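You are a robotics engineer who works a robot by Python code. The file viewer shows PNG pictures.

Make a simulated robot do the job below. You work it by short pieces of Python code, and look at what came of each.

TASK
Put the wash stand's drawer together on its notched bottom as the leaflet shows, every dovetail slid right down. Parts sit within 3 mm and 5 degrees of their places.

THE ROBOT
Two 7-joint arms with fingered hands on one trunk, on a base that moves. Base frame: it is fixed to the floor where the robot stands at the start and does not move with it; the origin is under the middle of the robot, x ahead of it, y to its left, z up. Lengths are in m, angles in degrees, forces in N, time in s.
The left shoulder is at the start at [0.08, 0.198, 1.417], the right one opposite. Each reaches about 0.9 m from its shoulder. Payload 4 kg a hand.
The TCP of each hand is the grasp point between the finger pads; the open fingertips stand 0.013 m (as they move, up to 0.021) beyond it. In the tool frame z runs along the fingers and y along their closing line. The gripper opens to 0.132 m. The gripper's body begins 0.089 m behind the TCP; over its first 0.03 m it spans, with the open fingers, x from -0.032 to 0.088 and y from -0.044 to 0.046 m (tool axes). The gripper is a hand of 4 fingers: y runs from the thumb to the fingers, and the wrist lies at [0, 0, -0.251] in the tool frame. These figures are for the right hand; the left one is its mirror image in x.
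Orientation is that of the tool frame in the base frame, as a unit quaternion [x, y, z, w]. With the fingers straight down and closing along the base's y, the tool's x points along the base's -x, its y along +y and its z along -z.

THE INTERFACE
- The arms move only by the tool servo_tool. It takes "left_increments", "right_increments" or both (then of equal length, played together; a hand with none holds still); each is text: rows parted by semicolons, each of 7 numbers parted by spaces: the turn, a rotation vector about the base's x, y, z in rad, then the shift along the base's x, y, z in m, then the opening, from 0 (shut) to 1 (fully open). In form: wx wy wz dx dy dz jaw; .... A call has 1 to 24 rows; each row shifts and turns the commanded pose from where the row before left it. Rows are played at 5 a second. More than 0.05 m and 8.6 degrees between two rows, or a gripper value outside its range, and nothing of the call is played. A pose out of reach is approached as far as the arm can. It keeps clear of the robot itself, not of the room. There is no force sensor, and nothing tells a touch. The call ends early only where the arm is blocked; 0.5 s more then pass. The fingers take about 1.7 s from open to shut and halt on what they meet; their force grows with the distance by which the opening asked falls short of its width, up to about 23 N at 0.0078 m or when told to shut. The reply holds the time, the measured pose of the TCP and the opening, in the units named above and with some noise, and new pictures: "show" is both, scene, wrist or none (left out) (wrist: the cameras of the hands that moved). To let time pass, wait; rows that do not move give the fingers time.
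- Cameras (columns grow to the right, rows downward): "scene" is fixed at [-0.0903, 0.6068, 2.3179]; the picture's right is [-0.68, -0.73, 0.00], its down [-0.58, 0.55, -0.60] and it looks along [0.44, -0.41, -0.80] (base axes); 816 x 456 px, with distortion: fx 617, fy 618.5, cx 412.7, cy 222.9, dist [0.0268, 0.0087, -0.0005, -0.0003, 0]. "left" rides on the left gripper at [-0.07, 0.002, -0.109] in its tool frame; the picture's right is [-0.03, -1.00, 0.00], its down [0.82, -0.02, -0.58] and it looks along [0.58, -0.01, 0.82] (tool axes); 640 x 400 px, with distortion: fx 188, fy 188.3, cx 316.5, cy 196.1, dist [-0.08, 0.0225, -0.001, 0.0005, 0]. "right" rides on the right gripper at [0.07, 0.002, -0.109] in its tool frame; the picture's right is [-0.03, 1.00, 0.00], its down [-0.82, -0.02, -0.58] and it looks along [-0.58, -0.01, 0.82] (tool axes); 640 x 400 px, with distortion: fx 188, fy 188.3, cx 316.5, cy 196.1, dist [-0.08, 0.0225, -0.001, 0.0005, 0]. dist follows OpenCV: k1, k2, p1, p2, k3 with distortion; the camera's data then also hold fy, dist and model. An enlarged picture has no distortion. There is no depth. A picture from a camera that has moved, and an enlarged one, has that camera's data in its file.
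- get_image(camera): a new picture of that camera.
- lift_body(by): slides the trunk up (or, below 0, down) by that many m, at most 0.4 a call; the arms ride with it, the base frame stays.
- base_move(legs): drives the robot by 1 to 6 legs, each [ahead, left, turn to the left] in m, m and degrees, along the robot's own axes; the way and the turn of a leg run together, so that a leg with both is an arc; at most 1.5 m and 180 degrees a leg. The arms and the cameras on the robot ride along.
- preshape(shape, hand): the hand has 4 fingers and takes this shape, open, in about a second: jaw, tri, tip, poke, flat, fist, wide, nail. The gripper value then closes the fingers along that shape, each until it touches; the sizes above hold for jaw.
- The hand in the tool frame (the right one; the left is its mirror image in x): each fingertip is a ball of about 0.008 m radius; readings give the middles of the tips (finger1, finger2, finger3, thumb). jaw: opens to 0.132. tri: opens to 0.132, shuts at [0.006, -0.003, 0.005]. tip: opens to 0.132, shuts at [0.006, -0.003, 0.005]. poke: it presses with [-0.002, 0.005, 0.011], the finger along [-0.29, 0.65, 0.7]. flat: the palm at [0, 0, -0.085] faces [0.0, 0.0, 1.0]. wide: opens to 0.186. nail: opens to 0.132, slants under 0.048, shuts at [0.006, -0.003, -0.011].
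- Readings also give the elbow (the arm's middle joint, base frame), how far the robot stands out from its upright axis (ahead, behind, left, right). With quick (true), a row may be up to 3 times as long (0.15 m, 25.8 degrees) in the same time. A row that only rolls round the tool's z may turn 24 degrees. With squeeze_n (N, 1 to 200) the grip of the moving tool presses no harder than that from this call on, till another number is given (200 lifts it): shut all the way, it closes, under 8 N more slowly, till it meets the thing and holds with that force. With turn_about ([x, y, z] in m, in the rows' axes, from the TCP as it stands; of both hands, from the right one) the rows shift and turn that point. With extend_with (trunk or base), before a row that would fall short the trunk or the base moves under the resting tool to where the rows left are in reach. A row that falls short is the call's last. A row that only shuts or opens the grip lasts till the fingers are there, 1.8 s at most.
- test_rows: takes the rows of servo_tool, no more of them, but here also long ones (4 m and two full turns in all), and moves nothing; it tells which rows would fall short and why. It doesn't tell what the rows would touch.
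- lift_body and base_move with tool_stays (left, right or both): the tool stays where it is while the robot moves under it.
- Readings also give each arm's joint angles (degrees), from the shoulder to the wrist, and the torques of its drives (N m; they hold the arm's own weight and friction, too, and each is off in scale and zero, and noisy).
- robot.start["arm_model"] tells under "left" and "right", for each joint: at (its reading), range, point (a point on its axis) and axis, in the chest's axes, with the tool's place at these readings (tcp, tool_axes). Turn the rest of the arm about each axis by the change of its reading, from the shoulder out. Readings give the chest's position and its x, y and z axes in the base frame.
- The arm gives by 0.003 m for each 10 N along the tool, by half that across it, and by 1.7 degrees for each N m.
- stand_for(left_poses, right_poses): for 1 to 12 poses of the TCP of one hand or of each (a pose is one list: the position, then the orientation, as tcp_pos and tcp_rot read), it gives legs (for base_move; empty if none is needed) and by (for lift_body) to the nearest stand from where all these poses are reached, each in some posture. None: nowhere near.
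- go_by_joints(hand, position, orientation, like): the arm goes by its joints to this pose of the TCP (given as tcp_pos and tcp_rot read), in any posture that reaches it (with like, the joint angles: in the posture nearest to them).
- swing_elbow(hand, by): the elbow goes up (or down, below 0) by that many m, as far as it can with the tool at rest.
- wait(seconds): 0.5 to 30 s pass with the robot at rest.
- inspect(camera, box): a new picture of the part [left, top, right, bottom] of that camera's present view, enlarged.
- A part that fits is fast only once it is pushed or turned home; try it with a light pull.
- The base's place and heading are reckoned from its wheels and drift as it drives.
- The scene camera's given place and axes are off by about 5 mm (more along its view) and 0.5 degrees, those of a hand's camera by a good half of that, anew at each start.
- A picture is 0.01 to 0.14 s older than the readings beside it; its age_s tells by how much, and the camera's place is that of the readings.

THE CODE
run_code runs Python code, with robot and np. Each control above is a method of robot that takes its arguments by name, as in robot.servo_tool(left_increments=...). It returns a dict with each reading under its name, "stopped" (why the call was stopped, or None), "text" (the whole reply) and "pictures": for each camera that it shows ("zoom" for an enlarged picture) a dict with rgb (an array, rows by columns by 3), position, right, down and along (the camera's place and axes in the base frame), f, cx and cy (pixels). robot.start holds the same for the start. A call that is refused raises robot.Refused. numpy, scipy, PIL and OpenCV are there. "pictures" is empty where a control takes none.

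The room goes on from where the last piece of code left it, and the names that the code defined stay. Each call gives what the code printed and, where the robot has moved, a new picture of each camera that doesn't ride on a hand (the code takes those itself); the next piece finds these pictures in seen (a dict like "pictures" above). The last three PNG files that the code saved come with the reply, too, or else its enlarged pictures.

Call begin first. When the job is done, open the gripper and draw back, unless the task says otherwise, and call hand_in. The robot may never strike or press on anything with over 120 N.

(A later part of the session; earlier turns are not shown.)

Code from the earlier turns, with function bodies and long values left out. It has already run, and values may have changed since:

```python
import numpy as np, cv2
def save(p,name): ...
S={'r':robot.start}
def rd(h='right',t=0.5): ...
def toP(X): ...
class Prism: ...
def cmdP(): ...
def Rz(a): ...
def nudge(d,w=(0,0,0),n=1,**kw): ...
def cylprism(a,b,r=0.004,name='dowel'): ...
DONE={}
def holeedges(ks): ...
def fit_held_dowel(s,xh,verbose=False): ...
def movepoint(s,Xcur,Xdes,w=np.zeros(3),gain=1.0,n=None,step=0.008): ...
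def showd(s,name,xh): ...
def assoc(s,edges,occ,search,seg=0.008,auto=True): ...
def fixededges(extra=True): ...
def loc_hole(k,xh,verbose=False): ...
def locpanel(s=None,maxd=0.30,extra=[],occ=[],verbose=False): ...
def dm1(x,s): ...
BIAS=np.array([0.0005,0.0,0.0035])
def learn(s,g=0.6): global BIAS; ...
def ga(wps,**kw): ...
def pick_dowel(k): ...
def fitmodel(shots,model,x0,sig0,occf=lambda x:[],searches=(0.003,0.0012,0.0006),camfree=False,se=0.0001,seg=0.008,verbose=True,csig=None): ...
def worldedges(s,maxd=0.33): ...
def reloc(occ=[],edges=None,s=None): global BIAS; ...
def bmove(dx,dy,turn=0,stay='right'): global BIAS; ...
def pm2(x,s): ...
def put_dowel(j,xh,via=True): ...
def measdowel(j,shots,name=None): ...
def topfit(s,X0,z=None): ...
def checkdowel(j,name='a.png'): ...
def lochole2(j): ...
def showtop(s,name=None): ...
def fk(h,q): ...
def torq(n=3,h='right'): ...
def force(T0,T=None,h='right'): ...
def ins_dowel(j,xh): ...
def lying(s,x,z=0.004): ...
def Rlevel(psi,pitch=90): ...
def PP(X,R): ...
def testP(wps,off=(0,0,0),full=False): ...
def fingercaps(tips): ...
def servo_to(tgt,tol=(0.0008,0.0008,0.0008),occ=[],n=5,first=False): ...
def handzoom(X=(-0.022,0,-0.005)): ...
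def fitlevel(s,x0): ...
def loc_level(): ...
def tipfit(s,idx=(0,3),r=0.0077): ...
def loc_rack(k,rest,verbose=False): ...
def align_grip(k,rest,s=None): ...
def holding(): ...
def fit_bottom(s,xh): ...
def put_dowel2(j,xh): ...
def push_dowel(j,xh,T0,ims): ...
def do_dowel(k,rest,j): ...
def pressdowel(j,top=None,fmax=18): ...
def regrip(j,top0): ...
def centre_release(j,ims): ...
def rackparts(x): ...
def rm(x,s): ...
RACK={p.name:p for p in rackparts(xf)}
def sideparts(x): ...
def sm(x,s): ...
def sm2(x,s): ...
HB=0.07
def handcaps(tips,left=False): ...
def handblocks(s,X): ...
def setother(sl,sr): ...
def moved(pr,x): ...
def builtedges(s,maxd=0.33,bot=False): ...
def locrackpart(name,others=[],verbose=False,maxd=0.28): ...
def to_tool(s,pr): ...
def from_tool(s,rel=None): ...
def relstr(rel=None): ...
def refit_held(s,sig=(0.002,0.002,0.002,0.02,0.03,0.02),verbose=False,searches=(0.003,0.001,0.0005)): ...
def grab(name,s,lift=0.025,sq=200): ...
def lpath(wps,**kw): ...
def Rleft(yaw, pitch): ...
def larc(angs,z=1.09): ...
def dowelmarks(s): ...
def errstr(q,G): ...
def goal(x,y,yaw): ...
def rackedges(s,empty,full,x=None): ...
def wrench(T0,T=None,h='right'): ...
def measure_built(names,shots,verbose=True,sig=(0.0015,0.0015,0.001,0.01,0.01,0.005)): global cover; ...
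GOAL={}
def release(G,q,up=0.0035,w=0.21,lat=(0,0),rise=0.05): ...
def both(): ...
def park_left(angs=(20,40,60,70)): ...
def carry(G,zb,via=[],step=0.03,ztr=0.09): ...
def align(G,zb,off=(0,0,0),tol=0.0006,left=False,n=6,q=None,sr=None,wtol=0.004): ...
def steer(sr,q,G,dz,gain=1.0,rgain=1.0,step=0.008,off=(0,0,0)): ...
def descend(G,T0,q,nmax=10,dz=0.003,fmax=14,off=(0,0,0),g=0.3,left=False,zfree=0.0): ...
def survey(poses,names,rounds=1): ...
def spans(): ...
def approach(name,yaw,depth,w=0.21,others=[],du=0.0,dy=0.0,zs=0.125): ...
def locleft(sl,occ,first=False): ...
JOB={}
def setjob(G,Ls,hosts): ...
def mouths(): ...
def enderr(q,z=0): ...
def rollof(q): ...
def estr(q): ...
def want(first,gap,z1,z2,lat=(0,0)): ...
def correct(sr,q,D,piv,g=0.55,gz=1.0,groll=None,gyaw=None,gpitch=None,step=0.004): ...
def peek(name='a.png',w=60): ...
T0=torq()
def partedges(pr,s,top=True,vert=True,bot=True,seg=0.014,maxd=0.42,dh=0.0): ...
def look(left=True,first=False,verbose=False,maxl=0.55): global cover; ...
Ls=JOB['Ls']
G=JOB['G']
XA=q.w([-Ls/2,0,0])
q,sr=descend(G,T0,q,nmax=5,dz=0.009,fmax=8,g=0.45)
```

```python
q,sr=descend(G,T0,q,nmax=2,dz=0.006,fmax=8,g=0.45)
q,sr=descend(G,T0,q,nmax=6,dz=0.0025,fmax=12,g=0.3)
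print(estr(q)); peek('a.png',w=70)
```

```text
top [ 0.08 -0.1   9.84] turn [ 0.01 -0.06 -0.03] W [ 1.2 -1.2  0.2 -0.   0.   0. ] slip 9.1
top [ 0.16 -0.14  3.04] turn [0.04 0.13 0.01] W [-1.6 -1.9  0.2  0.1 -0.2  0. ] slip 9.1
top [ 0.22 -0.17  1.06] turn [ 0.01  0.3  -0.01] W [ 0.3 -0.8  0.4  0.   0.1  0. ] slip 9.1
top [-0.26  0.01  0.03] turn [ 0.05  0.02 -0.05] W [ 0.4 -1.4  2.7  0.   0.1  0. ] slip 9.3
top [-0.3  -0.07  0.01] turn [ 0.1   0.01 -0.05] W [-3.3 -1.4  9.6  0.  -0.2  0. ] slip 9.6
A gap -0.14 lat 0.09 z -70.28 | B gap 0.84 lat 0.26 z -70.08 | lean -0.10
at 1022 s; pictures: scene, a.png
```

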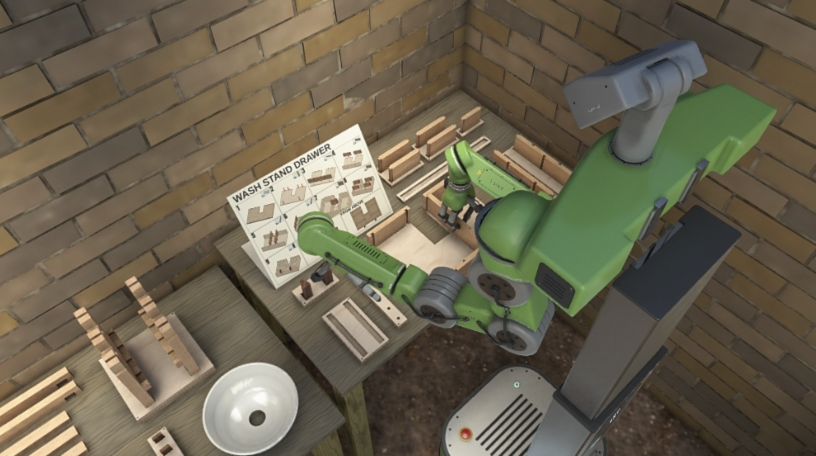

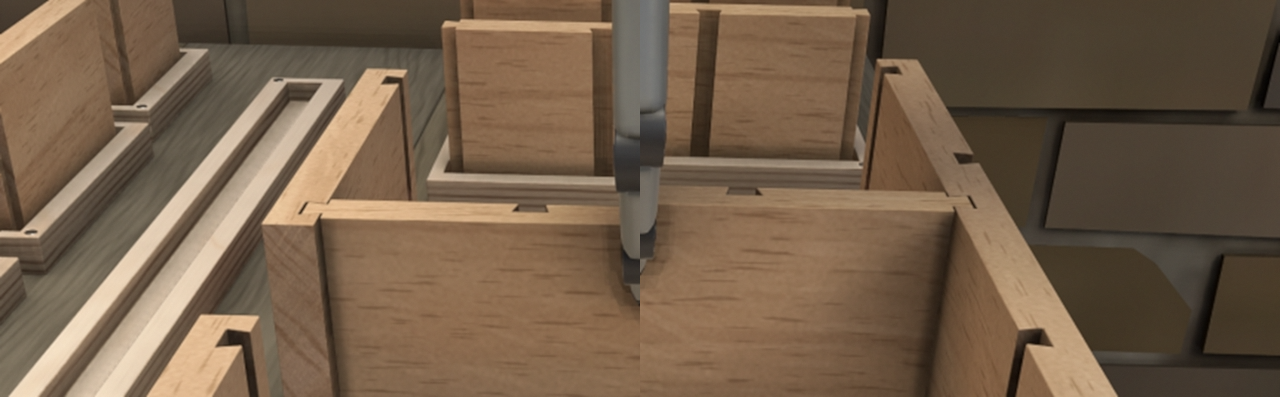

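```python
release(G,q,up=0.003,w=0.21,lat=(0.0003,0),rise=0.05)
sh=both(); measure_built(['front','back0','back1','side2'],sh); spans(); learn(sh[0]); print(cmdP(), BIAS)
print({k:(p.t.round(4)) for k,p in RACK.items()})
save(sh[0].full,'a.png') if hasattr(sh[0],'full') else None
```

```text
front bottom [0.18 0.98 0.41] turn [ 0.08 -0.04 -0.09] ends [-0.1  1.   0.1] [0.5 1.  0.7] sd [0.12 0.32 0.15] [0.03 0.05 0.02]
back0 bottom [-0.66  0.2   0.43] turn [-0.17  0.16 -0.31] ends [-0.2  0.2  0.2] [-1.1  0.2  0.7] sd [0.12 0.06 0.13] [0.08 0.09 0.08]
back1 bottom [-0.15 -0.29  0.26] turn [ 0.01 -0.14  0.08] ends [-0.3 -0.3  0.3] [-0.  -0.3  0.2] sd [0.04 0.08 0.06] [0.03 0.05 0.02]
side2 bottom [0.18 0.2  0.05] turn [-0.12 -0.03 -0.01] ends [ 0.2  0.2 -0. ] [0.2 0.2 0.1] sd [0.05 0.08 0.06] [0.09 0.03 0.03]
[(140, 0.039), (436, 0.054)]
outer R span-245 top/bottom [np.float64(-0.68), np.float64(-0.93)] front groove [-0.12  0.88  0.17] back groove [-0.8   0.4   0.61]
inner R span-245 top/bottom [np.float64(-0.18), np.float64(-0.43)] front groove [0.07 0.88 0.35] back groove [-0.11  0.4   0.24]
inner L span-245 top/bottom [np.float64(-0.44), np.float64(-0.32)] front groove [0.2  0.88 0.48] back groove [-0.24 -0.31  0.25]
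outer L span-245 top/bottom [np.float64(-0.81), np.float64(-0.68)] front groove [0.39 0.88 0.66] back groove [-0.41 -0.31  0.27]
(array([ 0.11999597, -0.04605267,  0.1086811 ]), Rotation.from_matrix(array([[-0.99982847, -0.00686251, -0.01720302],
                            [-0.00711201,  0.9998698 ,  0.01448467],
                            [ 0.01710138,  0.01460453, -0.99974709]]))) [0.00220173 0.00013054 0.00205428]
{'div0': array([ 0.4013, -0.0905, -0.006 ]), 'div1': array([ 0.4533, -0.0905, -0.006 ]), 'div2': array([ 0.4011, -0.2504, -0.006 ]), 'div3': array([ 0.4531, -0.2505, -0.006 ]), 'notch': array([ 0.4069, -0.3904, -0.006 ]), 'side0': array([ 0.1169, -0.272 , -0.006 ]), 'side1': array([ 0.1168, -0.324 , -0.006 ]), 'side3': array([ 0.1166, -0.428 , -0.006 ])}
at 1025 s; pictures: scene, a.png
```

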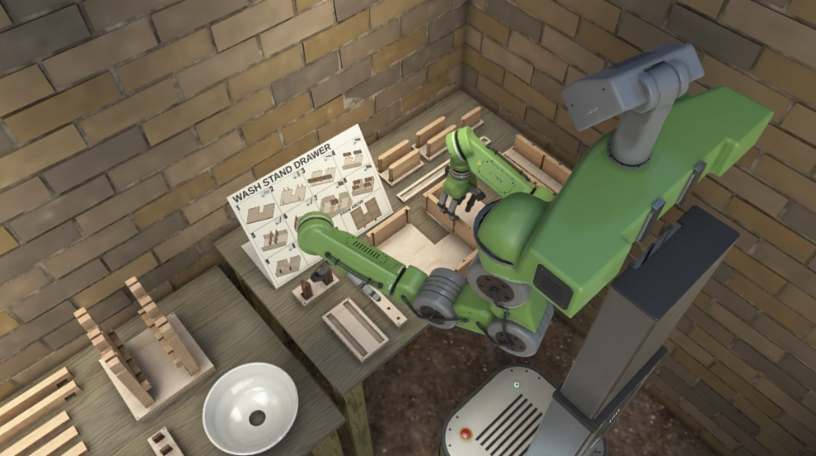

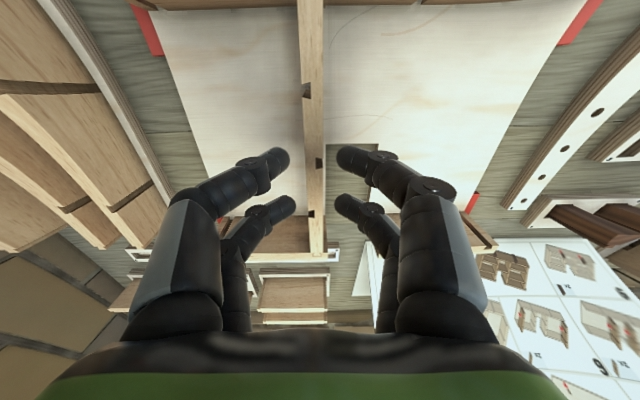

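```python
sh=survey([((0.05,-0.03,0.16),0),((0.09,-0.13,0.16),0)],['front','back0','back1','side2']); spans()
rd(); print([k for k in S['r'].keys()])
print('elbow',toP(np.array(S['r']['right_elbow'])))
ga([((0.1166,-0.36,0.15),0)]); rd(); print('elbow',toP(np.array(S['r']['right_elbow'])),S['r']['right_joint angles'])
```

```text
front bottom [3.82 0.22 0.11] turn [-0.   -2.86 -0.05] ends [3.7 0.2 0.1] [4.  0.2 0.1] sd [0.05 0.07 0.16] [0.05 0.07 0.01]
back0 bottom [1.34 0.18 0.06] turn [-0.21 -0.8  -0.32] ends [ 1.8  0.2 -0.2] [0.9 0.2 0.3] sd [0.44 0.09 0.34] [0.11 0.24 0.13]
back1 bottom [ 0.13 -0.42  0.07] turn [ 0.02 -0.11  0.06] ends [ 0.1 -0.4  0.1] [ 0.2 -0.4  0. ] sd [0.79 0.2  0.57] [0.17 0.38 0.21]
side2 bottom [ 0.52 -0.17 -0.09] turn [-0.37  0.1   0.02] ends [ 0.5 -0.2  0.1] [ 0.5 -0.1 -0.3] sd [0.05 0.08 0.12] [0.11 0.06 0.02]
[(251, 0.049), (151, 0.035)]
outer R span-245 top/bottom [np.float64(-0.16), np.float64(-2.67)] front groove [0.17 0.22 0.03] back groove [0.01 0.44 0.28]
inner R span-245 top/bottom [np.float64(0.43), np.float64(-2.08)] front groove [0.29 0.22 0.03] back groove [ 0.72  0.44 -0.18]
inner L span-245 top/bottom [np.float64(-0.31), np.float64(-3.67)] front groove [0.37 0.22 0.03] back groove [ 0.05 -0.45  0.05]
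outer L span-245 top/bottom [np.float64(-0.55), np.float64(-3.9)] front groove [0.48 0.22 0.03] back groove [-0.07 -0.45  0.09]
['stopped', 'text', 't', 'left_tcp_pos', 'left_tcp_rot', 'left_width', 'left_shape', 'left_fingertips', 'left_joint angles', 'left_joint torques', 'left_elbow', 'right_tcp_pos', 'right_tcp_rot', 'right_width', 'right_shape', 'right_fingertips', 'right_joint angles', 'right_joint torques', 'right_elbow', 'trunk travel left (down, up)', 'robot x, y, heading', 'stands out', 'chest position', 'chest axes', 'pictures']
elbow [-0.20628544 -0.13369404  0.32224422]
elbow [-0.15090109 -0.21162853  0.33354422] [30.9, -0.5, 46.0, 62.7, 126.8, 139.0, 6.5]
at 1032 s; pictures: scene, 5720_zoom.png, 5721_zoom.png, 5722_zoom.png
```

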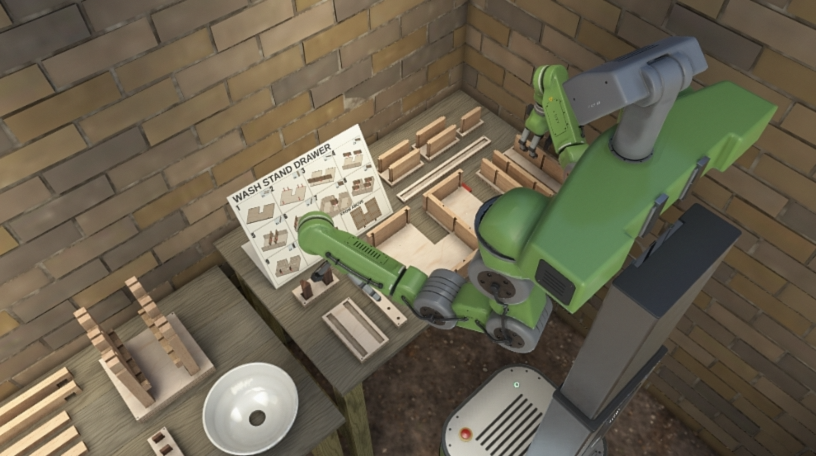

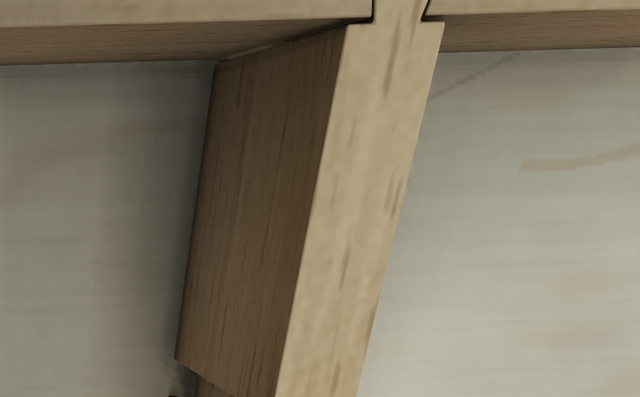

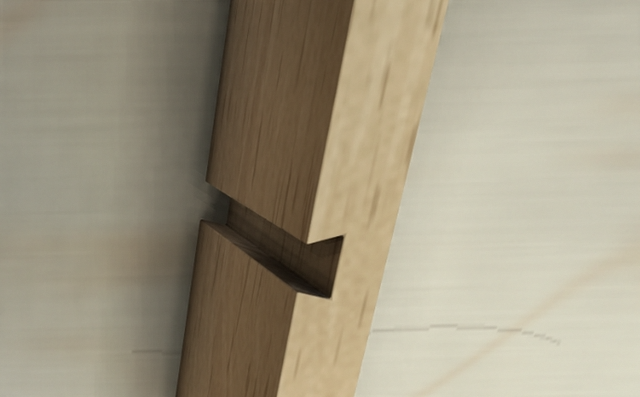

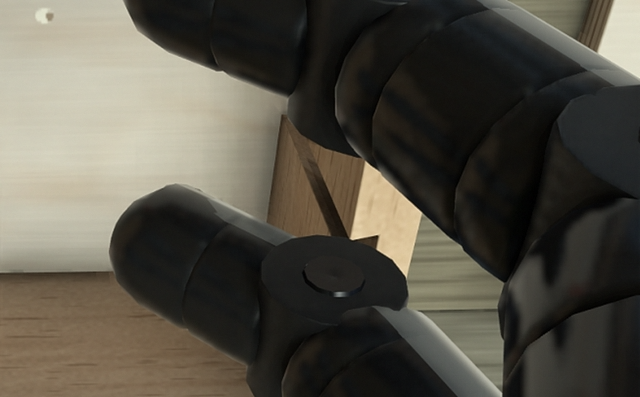

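```python
def straighten(name):
    p=DONE[name]; top=p.w([0,0,HB]); yaw=np.arctan2(p.R[1,0],p.R[0,0]); R=Rz(yaw)
    DONE[name]=Prism(p.poly,p.h,np.r_[top[:2],0.0],R,name)
for k in ['front','back0','back1','side2']: straighten(k); print(k,errstr(DONE[k],GOAL[k]))
spans()
s=approach('side3',0,0.014,w=0.2,others=['side1'],zs=0.14)
rd(); print('elbow',toP(np.array(S['r']['right_elbow'])),S['r']['right_joint angles'])
save(s.full,'a.png')
```

```text
front bottom [0.33 0.22 0.  ] turn [ 0.    0.   -0.05] ends [0.2 0.2 0. ] [0.5 0.2 0. ]
back0 bottom [0.36 0.44 0.  ] turn [ 0.    0.   -0.32] ends [0.8 0.4 0. ] [-0.1  0.4  0. ]
back1 bottom [-0.01 -0.45  0.  ] turn [0.   0.   0.06] ends [-0.1 -0.4  0. ] [ 0.1 -0.4  0. ]
side2 bottom [0.64 0.28 0.  ] turn [0.   0.   0.02] ends [0.6 0.2 0. ] [0.6 0.3 0. ]
outer R span-245 top/bottom [np.float64(-0.16), np.float64(-0.16)] front groove [0.17 0.22 0.  ] back groove [0.01 0.44 0.  ]
inner R span-245 top/bottom [np.float64(0.43), np.float64(0.43)] front groove [0.29 0.22 0.  ] back groove [0.72 0.44 0.  ]
inner L span-245 top/bottom [np.float64(-0.31), np.float64(-0.31)] front groove [0.37 0.22 0.  ] back groove [ 0.05 -0.45 -0.  ]
outer L span-245 top/bottom [np.float64(-0.55), np.float64(-0.55)] front groove [0.48 0.22 0.  ] back groove [-0.07 -0.45 -0.  ]
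hover (array([1.65409891, 1.63059929, 0.4289606 ]), array([0.07996275, 0.22438106, 0.13515325])) 73 [0.08 0.11 0.08] w 0.0259
  above (tool) [ -0.73  -0.83 -26.21]
  above (tool) [ -0.47   0.22 -26.2 ]
  grip err (tool) [ 0.46  0.5  -0.78] [-0.25 -0.07 -0.36] 72 F [0.1 0.  0.1]
elbow [-0.13410054 -0.23983635  0.32274422] [37.5, 13.5, 26.4, 54.5, 141.5, 115.4, 15.2]
at 1042 s; pictures: scene, a.png
```

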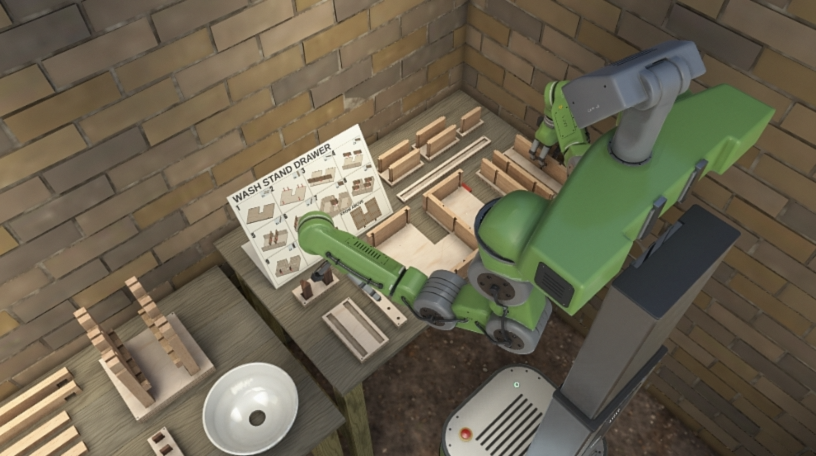

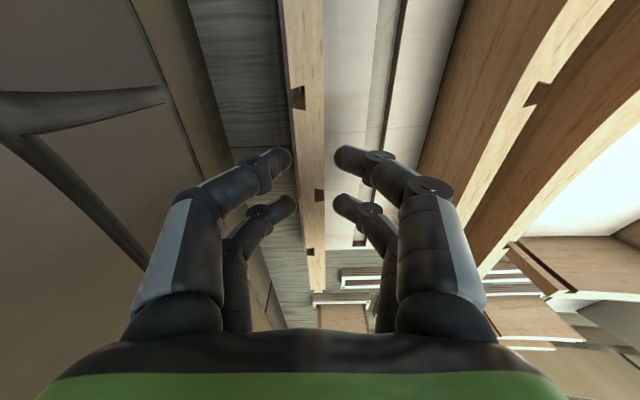

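```python
s=grab('side3',s)
c=cmdP()[0]+BIAS
ga([((c[0],c[1],0.155),)]); ga([((0.12,-0.2,0.155),0)]); rd(); print(S['r']['right_joint angles'])
```

```text
before top in tool [ 0.23  0.17 -8.22] turn(tool xyz) [-0.25  0.07 -0.36]
0.0103 [[0.0186, 0.0122, 0.0044], [-0.0181, 0.0117, 0.0051], [-0.0177, -0.0115, 0.005], [0.0179, -0.0119, 0.0049]]
F [ 0.2  0.4 -2.1]
F [ 0.3 -0.3 -2.3]
n 63 inl 61 med 0.029 x [-0.08  0.73 -0.92  5.07 -3.84  8.39] sd [0.06 0.04 0.08 1.27 0.73 0.29]
after top in tool [ 0.28  1.08 -9.14] turn(tool xyz) [ 0.04 -0.15  0.12]
(wps, off=(0, 0, 0), full=False)
[9.9, -11.3, 50.7, 74.4, 117.4, 151.0, 18.1]
at 1053 s; pictures: scene, 5814_zoom.png, 5815_zoom.png, 5816_zoom.png
```

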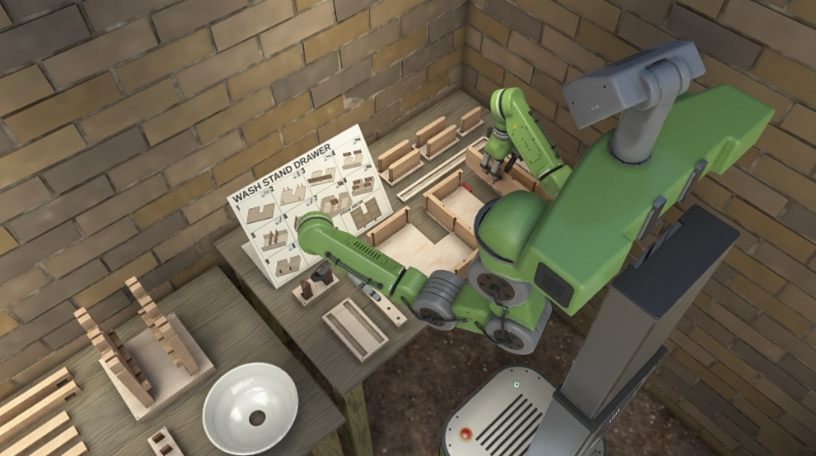

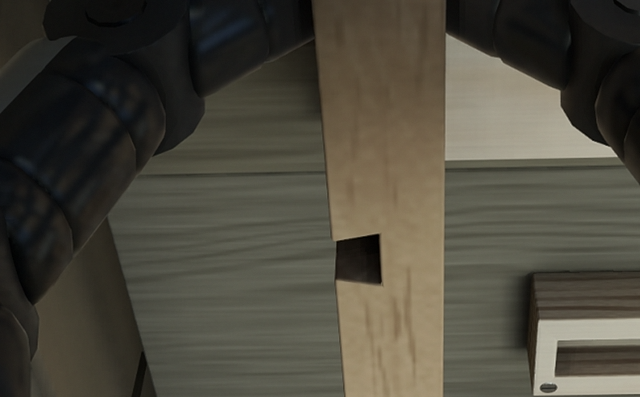

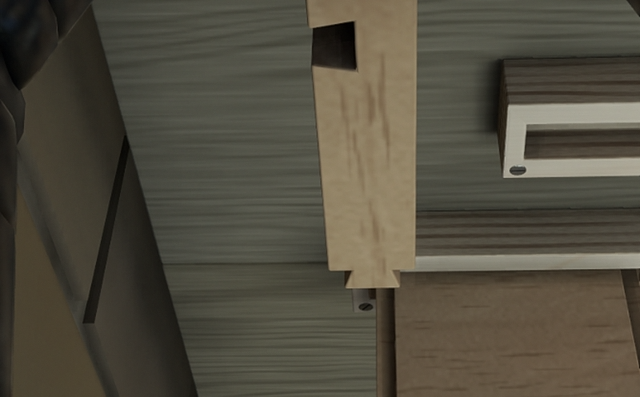

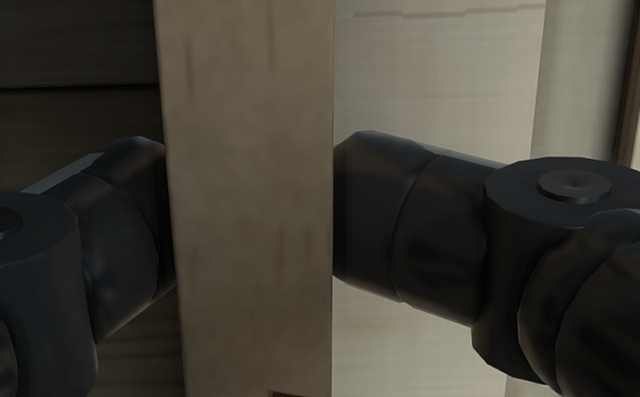

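```python
G=goal(0.1225,0.045,180); setjob(G,0.2292,['back1','front'])
print(testP([((0.1225,-0.1,0.16),0),((0.1225,-0.05,0.16),60),((0.1225,0.0,0.16),120),((0.1225,0.045,0.16),180),((0.1225,0.045,0.055),180)],full=True))
```

```text
every row is in reach
right fingertips at the last pose, as now bent (base frame): [[0.643, -0.14, 0.883], [0.607, -0.14, 0.883], [0.607, -0.116, 0.883], [0.643, -0.116, 0.883]]
at 1053 s; pictures: scene
```

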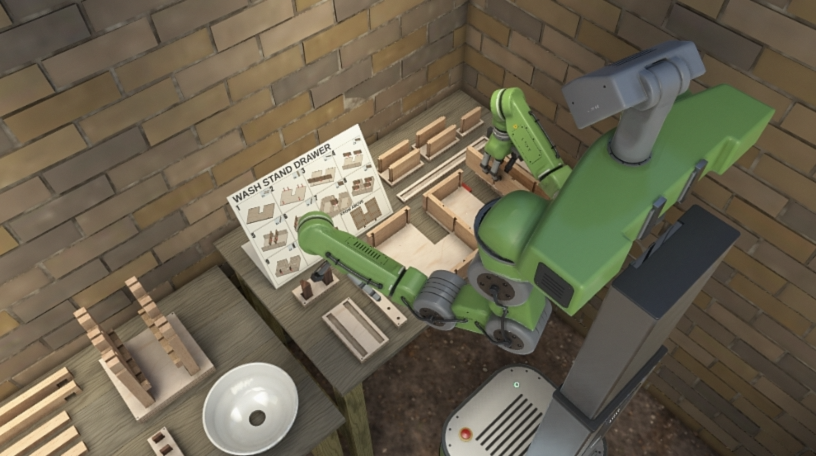

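```python
carry(G,0.088,via=[(0.1225,-0.1,0),(0.1225,-0.05,60),(0.1225,0.0,120)],ztr=0.097)
rd(); print(S['r']['right_joint angles'])
T0=torq(); q,sr=look(left=True); learn(sr); print(estr(q),look.n,(look.sd*1000).round(2)); print(errstr(q,G)); print(relstr())
save(sr.full,'b.png'); peek('a.png',w=90)
```

```text
[-24.3, -11.2, 67.8, 47.8, 132.3, 131.2, -112.6]
A gap 0.82 lat -2.28 z 18.51 | B gap -0.14 lat -0.87 z 19.00 | lean 0.17 [(113, 0.059), (285, 0.063)] [0.03 0.07 0.04 1.27 0.38 0.49 0.05]
bottom [-0.27  1.46 88.76] turn [0.17 0.12 0.18] ends [-0.3  1.8 88.5] [-0.3  1.1 89. ]
top in tool [ 0.15  1.04 -9.22] turn(tool xyz) [-0.04 -0.21 -0.3 ]
at 1064 s; pictures: scene, b.png, a.png
```

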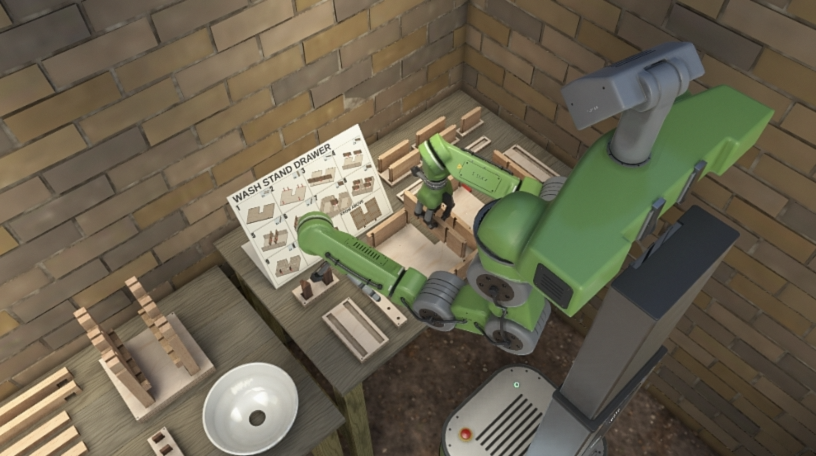

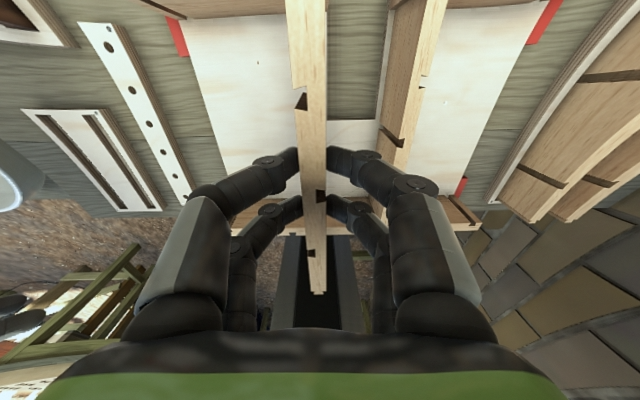

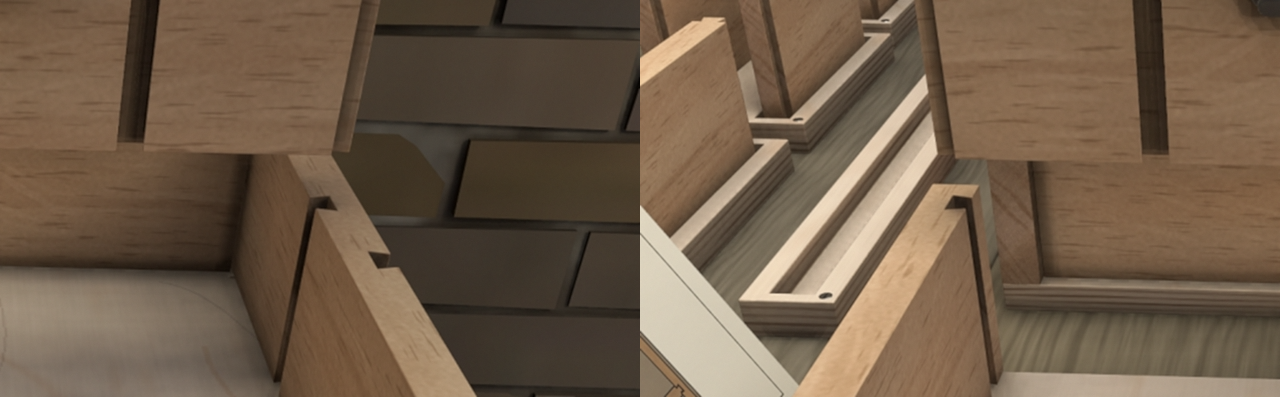

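```python
def piv(i): return [(-1 if i==0 else 1)*JOB['Ls']/2,0,0]
def phase1(q,sr,first,gap=0.0005,z1=0.0025,z2=0.0085,n=7,left=True,tol=0.0003,groll=None):
    for i in range(n):
        e=enderr(q); a=e[first]; b=e[1-first]
        if abs(a[1])<tol and -0.0003<a[0]-gap<0.0005 and abs(a[2]-z1)<0.0012 and abs(b[1])<0.0009 and abs(b[2]-z2)<0.002: return q,sr,True
        D=want(first,gap,z1,z2); correct(sr,q,D,piv(first),gz=0.9 if a[2]>z1 else 0.7,groll=groll)
        q,sr=look(left=left); print('p1',estr(q),look.n)
    return q,sr,False
q,sr,ok=phase1(q,sr,0,n=6); print(ok); peek('a.png',w=50)
```

```text
p1 A gap 0.57 lat -0.46 z 4.98 | B gap 0.16 lat 0.96 z 9.15 | lean -0.06 [(111, 0.053), (282, 0.058)]
p1 A gap 0.20 lat -0.38 z 2.83 | B gap 0.53 lat 0.90 z 7.13 | lean -0.09 [(111, 0.056), (285, 0.059)]
p1 A gap 0.67 lat -0.81 z 1.70 | B gap 0.10 lat 0.41 z 7.74 | lean 0.21 [(112, 0.055), (286, 0.065)]
p1 A gap 1.37 lat 0.24 z 3.24 | B gap -0.60 lat -0.39 z 9.47 | lean 0.22 [(110, 0.048), (282, 0.065)]
p1 A gap 0.19 lat 0.21 z 2.01 | B gap 0.58 lat -0.56 z 8.24 | lean 0.18 [(111, 0.052), (285, 0.061)]
p1 A gap -0.11 lat -0.68 z 2.17 | B gap 0.86 lat -0.09 z 7.80 | lean -0.12 [(111, 0.053), (284, 0.064)]
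False
at 1072 s; pictures: scene, a.png
```

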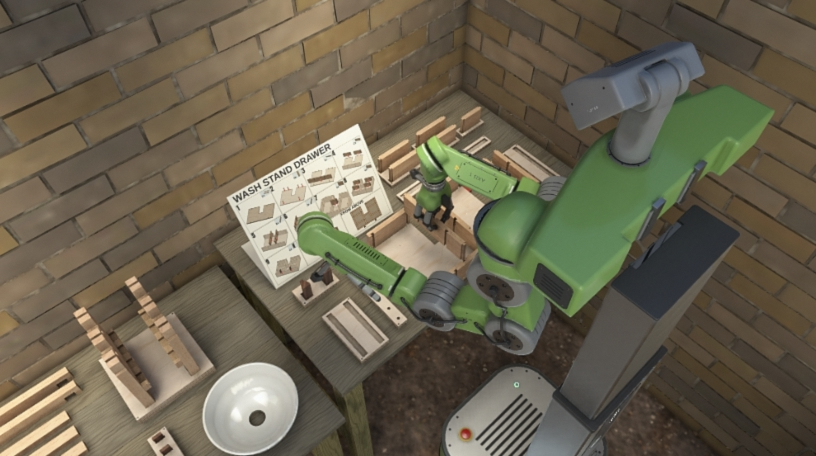

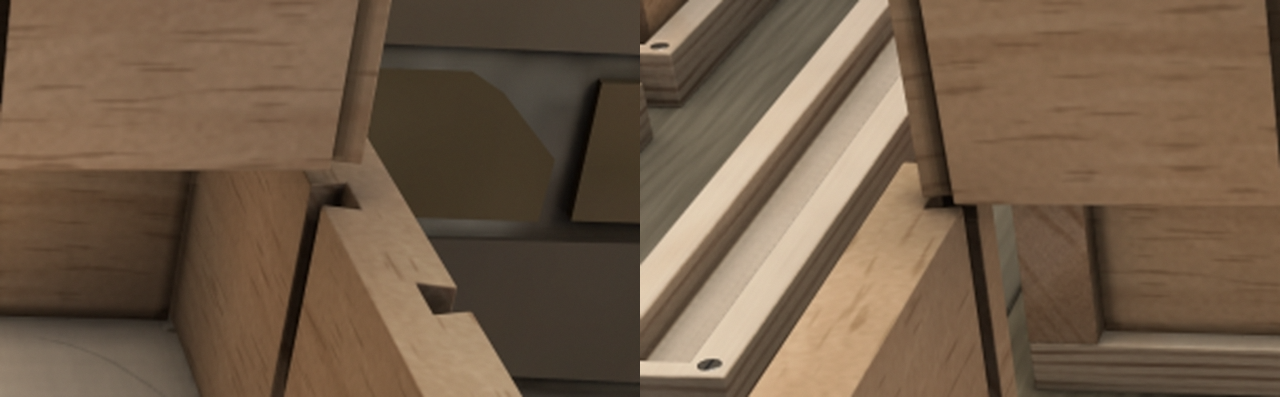

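```python
def shiftend(sr,q,i,dgap,dlat,dz,both=False,n=None):
    """move end i by (dgap along its groove normal, dlat, dz); the other end stays in lat and z unless both"""
    M=mouths()[i]; Ls=JOB['Ls']; d=M[1]*dgap+M[2]*dlat+[0,0,dz]
    if both: X=q.w(piv(i)); movepoint(sr,X,X+d,n=n); return
    Xo=q.w(piv(1-i)); r=q.w(piv(i))-Xo; ax=r/np.linalg.norm(r)
    movepoint(sr,Xo,Xo+ax*(d@ax),np.cross(r,d)/(r@r),n=n)
e=enderr(q)[0]
shiftend(sr,q,0,0.6*(0.0007-e[0]),-0.55*e[1],-0.0055,both=True,n=3); print(wrench(T0).round(1))
q,sr=look(left=True); print(estr(q),look.n,relstr()); peek('a.png',w=50)
```

```text
[-0.3  0.3  1.4  0.1 -0.2  0. ]
A gap -0.77 lat -0.69 z -0.22 | B gap 1.46 lat 0.78 z 0.19 | lean 0.26 [(113, 0.052), (283, 0.081)] top in tool [-0.14  1.06 -9.21] turn(tool xyz) [ 0.17  0.83 -0.5 ]
at 1074 s; pictures: scene, a.png
```

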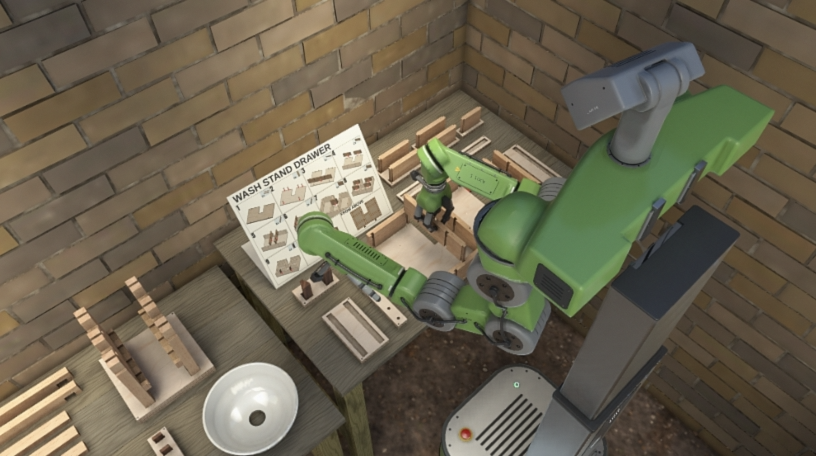

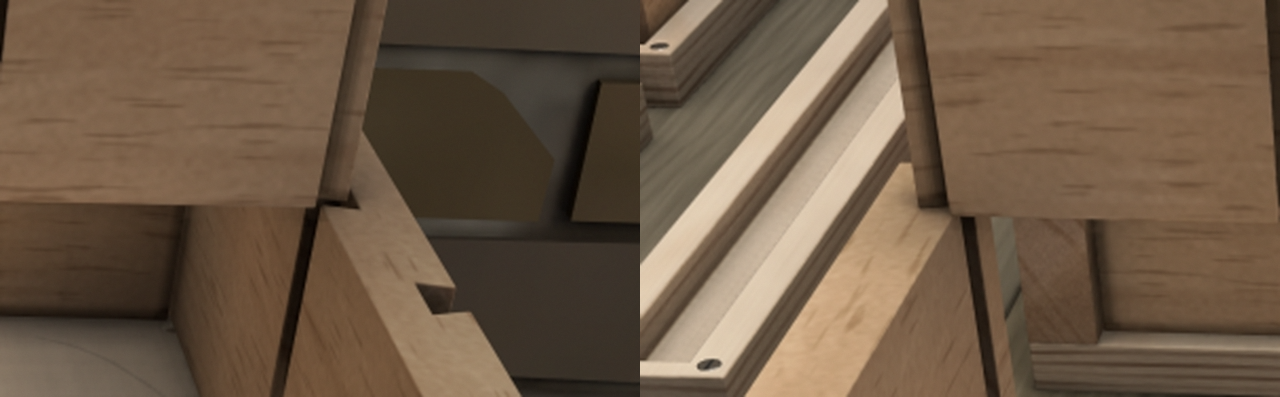

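```python
nudge((0,0,0.005),n=2); q,sr=look(left=False); print(estr(q),relstr())
q,sr,ok=phase1(q,sr,0,gap=0.0008,z1=0.0018,z2=0.008,n=6,left=False,tol=0.00035); print(ok); peek('a.png',w=50)
```

```text
A gap -0.60 lat -0.37 z 1.99 | B gap 1.34 lat 0.47 z 7.34 | lean -0.18 top in tool [ 0.1   0.95 -9.18] turn(tool xyz) [-0.07 -0.1  -0.4 ]
p1 A gap -0.56 lat -0.39 z 1.95 | B gap 1.31 lat 0.40 z 7.39 | lean -0.16 [(113, 0.033)]
p1 A gap 0.35 lat -0.45 z 1.83 | B gap 0.40 lat 0.43 z 7.20 | lean -0.22 [(112, 0.035)]
p1 A gap 0.93 lat 0.78 z 1.24 | B gap -0.13 lat 0.35 z 8.15 | lean -0.07 [(112, 0.036)]
p1 A gap 1.54 lat 0.97 z 1.87 | B gap -0.75 lat 0.56 z 8.62 | lean -0.06 [(111, 0.035)]
p1 A gap 1.54 lat 1.02 z 1.88 | B gap -0.76 lat 0.60 z 8.65 | lean -0.05 [(111, 0.035)]
p1 A gap 1.36 lat 0.21 z 1.51 | B gap -0.57 lat -0.15 z 8.39 | lean -0.06 [(111, 0.035)]
False
at 1081 s; pictures: scene, a.png
```

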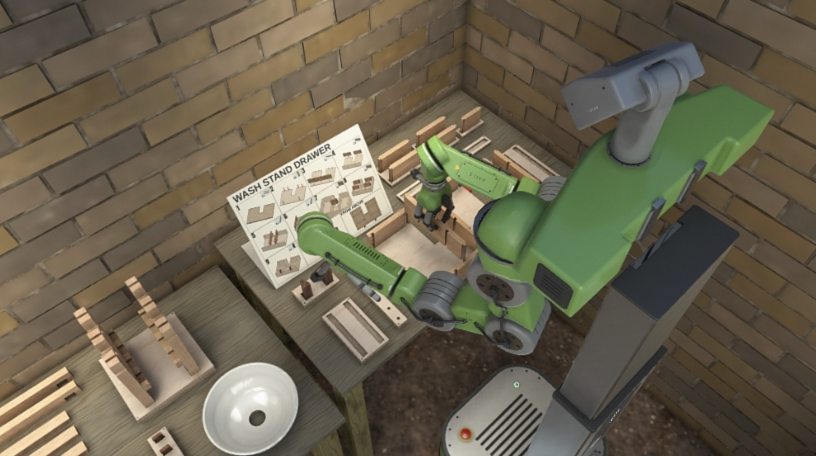

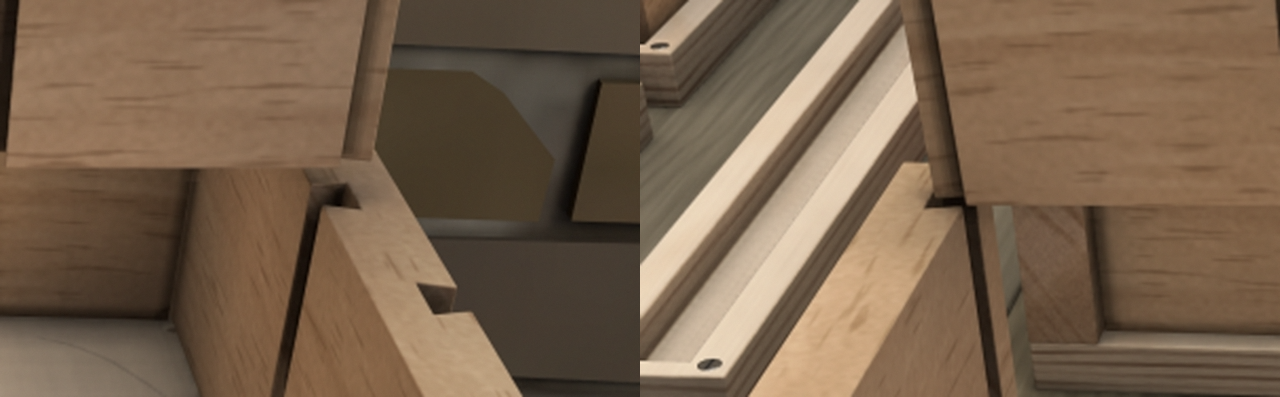

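```python
shiftend(sr,q,0,-0.0002,-0.0001,-0.004,both=True,n=3); print(wrench(T0).round(1))
q,sr=look(left=True); print(estr(q),look.n,relstr()); peek('a.png',w=50)
```

```text
[-0.5 -0.4  0.3  0.1 -0.3 -0. ]
A gap 1.13 lat 0.19 z -0.89 | B gap -0.40 lat -0.60 z 3.61 | lean -0.04 [(112, 0.046), (284, 0.063)] top in tool [ 0.01  0.97 -9.27] turn(tool xyz) [-0.15  0.29 -0.33]
at 1083 s; pictures: scene, a.png
```

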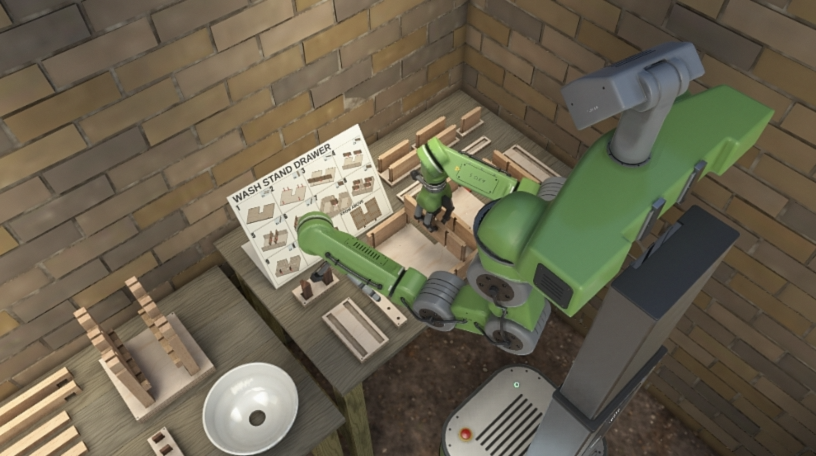

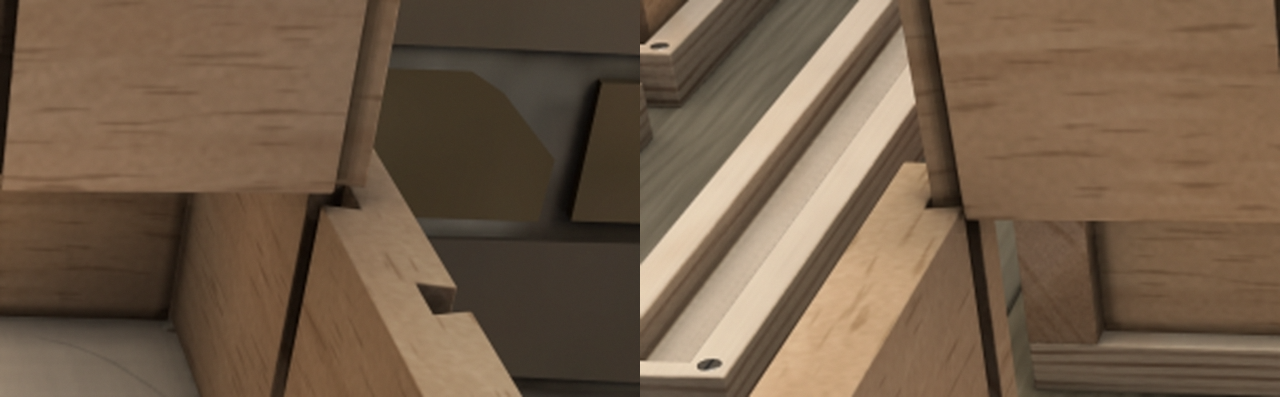

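```python
def setends(sr,q,dgapA,dlat,dz,n=None):
    """dgapA: shift along the board toward +x (opens gap A); dlat,dz: pairs for the two ends"""
    Ls=JOB['Ls']; G=JOB['G']; ax,ay=G.R[:,0],G.R[:,1]
    d=[ay*dlat[i]+np.array([0,0,dz[i]]) for i in range(2)]
    w=np.cross(ax,d[1]-d[0])/Ls; X=q.w([0,0,0]); movepoint(sr,X,X+(d[0]+d[1])/2+ax*dgapA,w,n=n)
setends(sr,q,-0.0006,(0,0.0004),(-0.003,-0.001),n=2); print(wrench(T0).round(1))
q,sr=look(left=True); print(estr(q),look.n,relstr()); peek('a.png',w=50)
```

```text
[-2.3 -0.8  0.2  0.1 -0.7 -0. ]
A gap 1.28 lat -0.25 z -5.60 | B gap -0.45 lat 0.11 z 2.51 | lean -0.11 [(113, 0.049), (289, 0.062)] top in tool [ 0.11  0.95 -9.25] turn(tool xyz) [-0.33 -0.13 -0.2 ]
at 1086 s; pictures: scene, a.png
```

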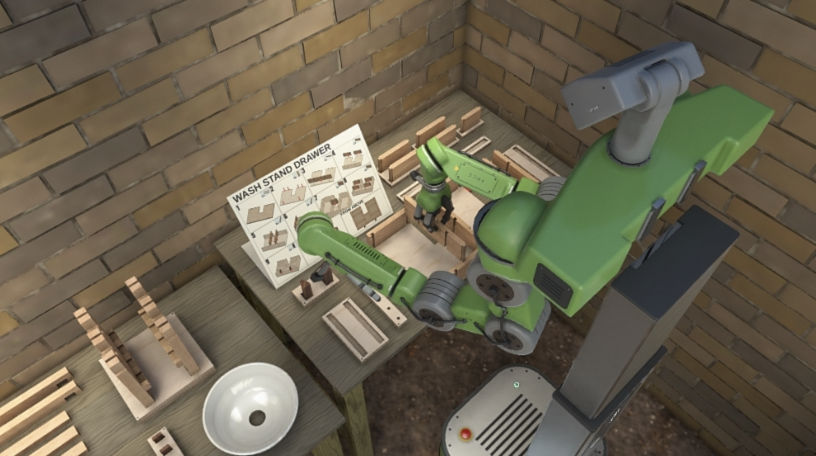

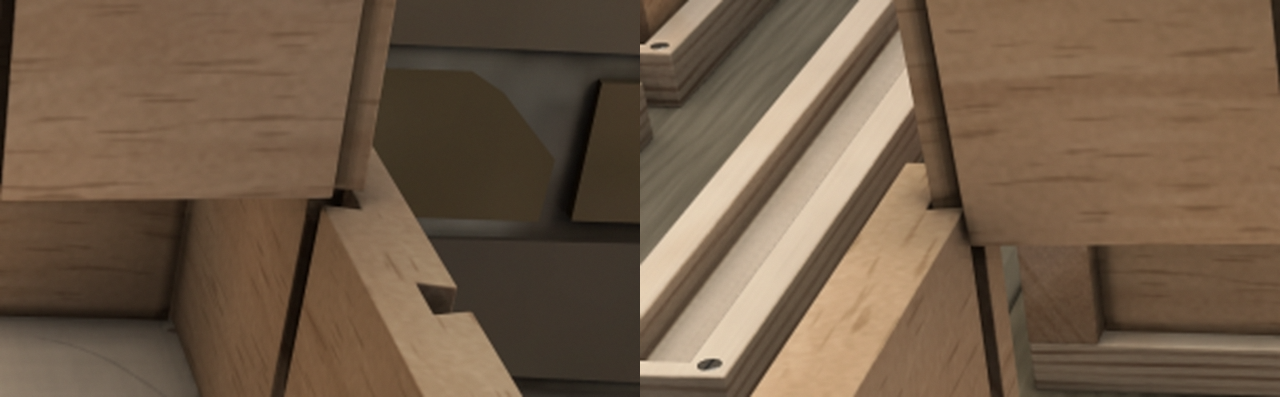

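```python
def phase2(q,sr,first,gap=0.0007,z2=0.0015,n=6,left=False,tol=0.00035,zin=-0.005):
    j=1-first; sg=1 if j==0 else -1
    for i in range(n):
        e=enderr(q); b=e[j]
        if abs(b[1])<tol and -0.00035<b[0]-gap<0.0005 and b[2]<z2+0.0012: return q,sr,True
        dl=[0,0]; dl[j]=-0.6*b[1]; dl[first]=-0.3*e[first,1]; dz=[0,0]; dz[j]=0.6*(z2-b[2]); dz[first]=0.5*(zin-e[first,2])
        setends(sr,q,sg*0.7*(gap-b[0]),dl,dz); W=wrench(T0)
        q,sr=look(left=left); print('p2',estr(q),W[:3].round(1))
    return q,sr,False
q,sr,ok=phase2(q,sr,0); print(ok); peek('a.png',w=50)
```

```text
p2 A gap 1.13 lat -0.42 z -5.61 | B gap -0.29 lat -0.19 z 2.77 | lean -0.06 [-1.6 -1.2 -0. ]
p2 A gap -1.19 lat -0.52 z -4.66 | B gap 1.94 lat 0.03 z 0.76 | lean 0.02 [-1.3 -0.7  0. ]
p2 A gap -0.14 lat -0.52 z -4.00 | B gap 0.89 lat 0.15 z 1.76 | lean 0.10 [-0.7 -0.5 -0. ]
True
at 1092 s; pictures: scene, a.png
```

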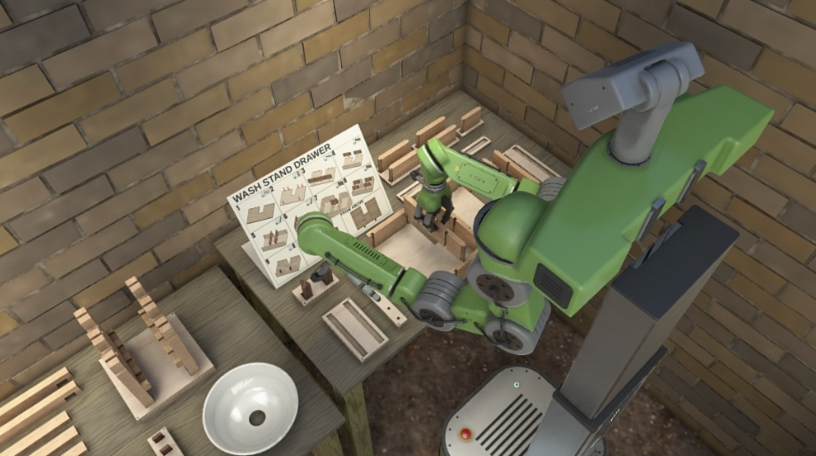

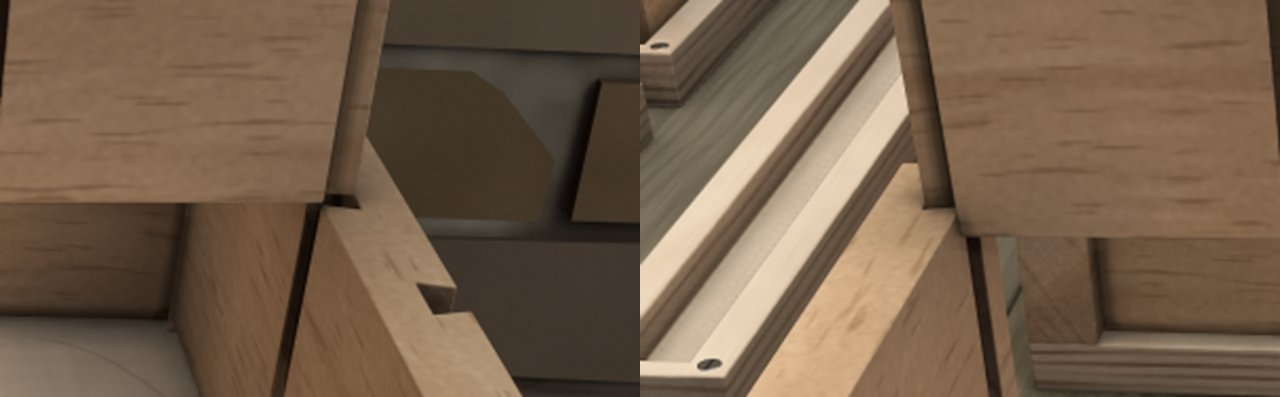

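```python
setends(sr,q,0.0,(0,0),(-0.003,-0.0048),n=3); print(wrench(T0).round(1))
q,sr=look(left=True); print(estr(q),look.n,relstr()); peek('a.png',w=50)
```

```text
[-0.9 -0.1  0.1  0.1 -0.2 -0. ]
A gap 0.44 lat -0.14 z -9.44 | B gap 0.33 lat 0.24 z -3.43 | lean 0.29 [(115, 0.058), (292, 0.058)] top in tool [ 0.12  1.02 -9.22] turn(tool xyz) [-0.03 -0.17 -0.24]
at 1095 s; pictures: scene, a.png
```

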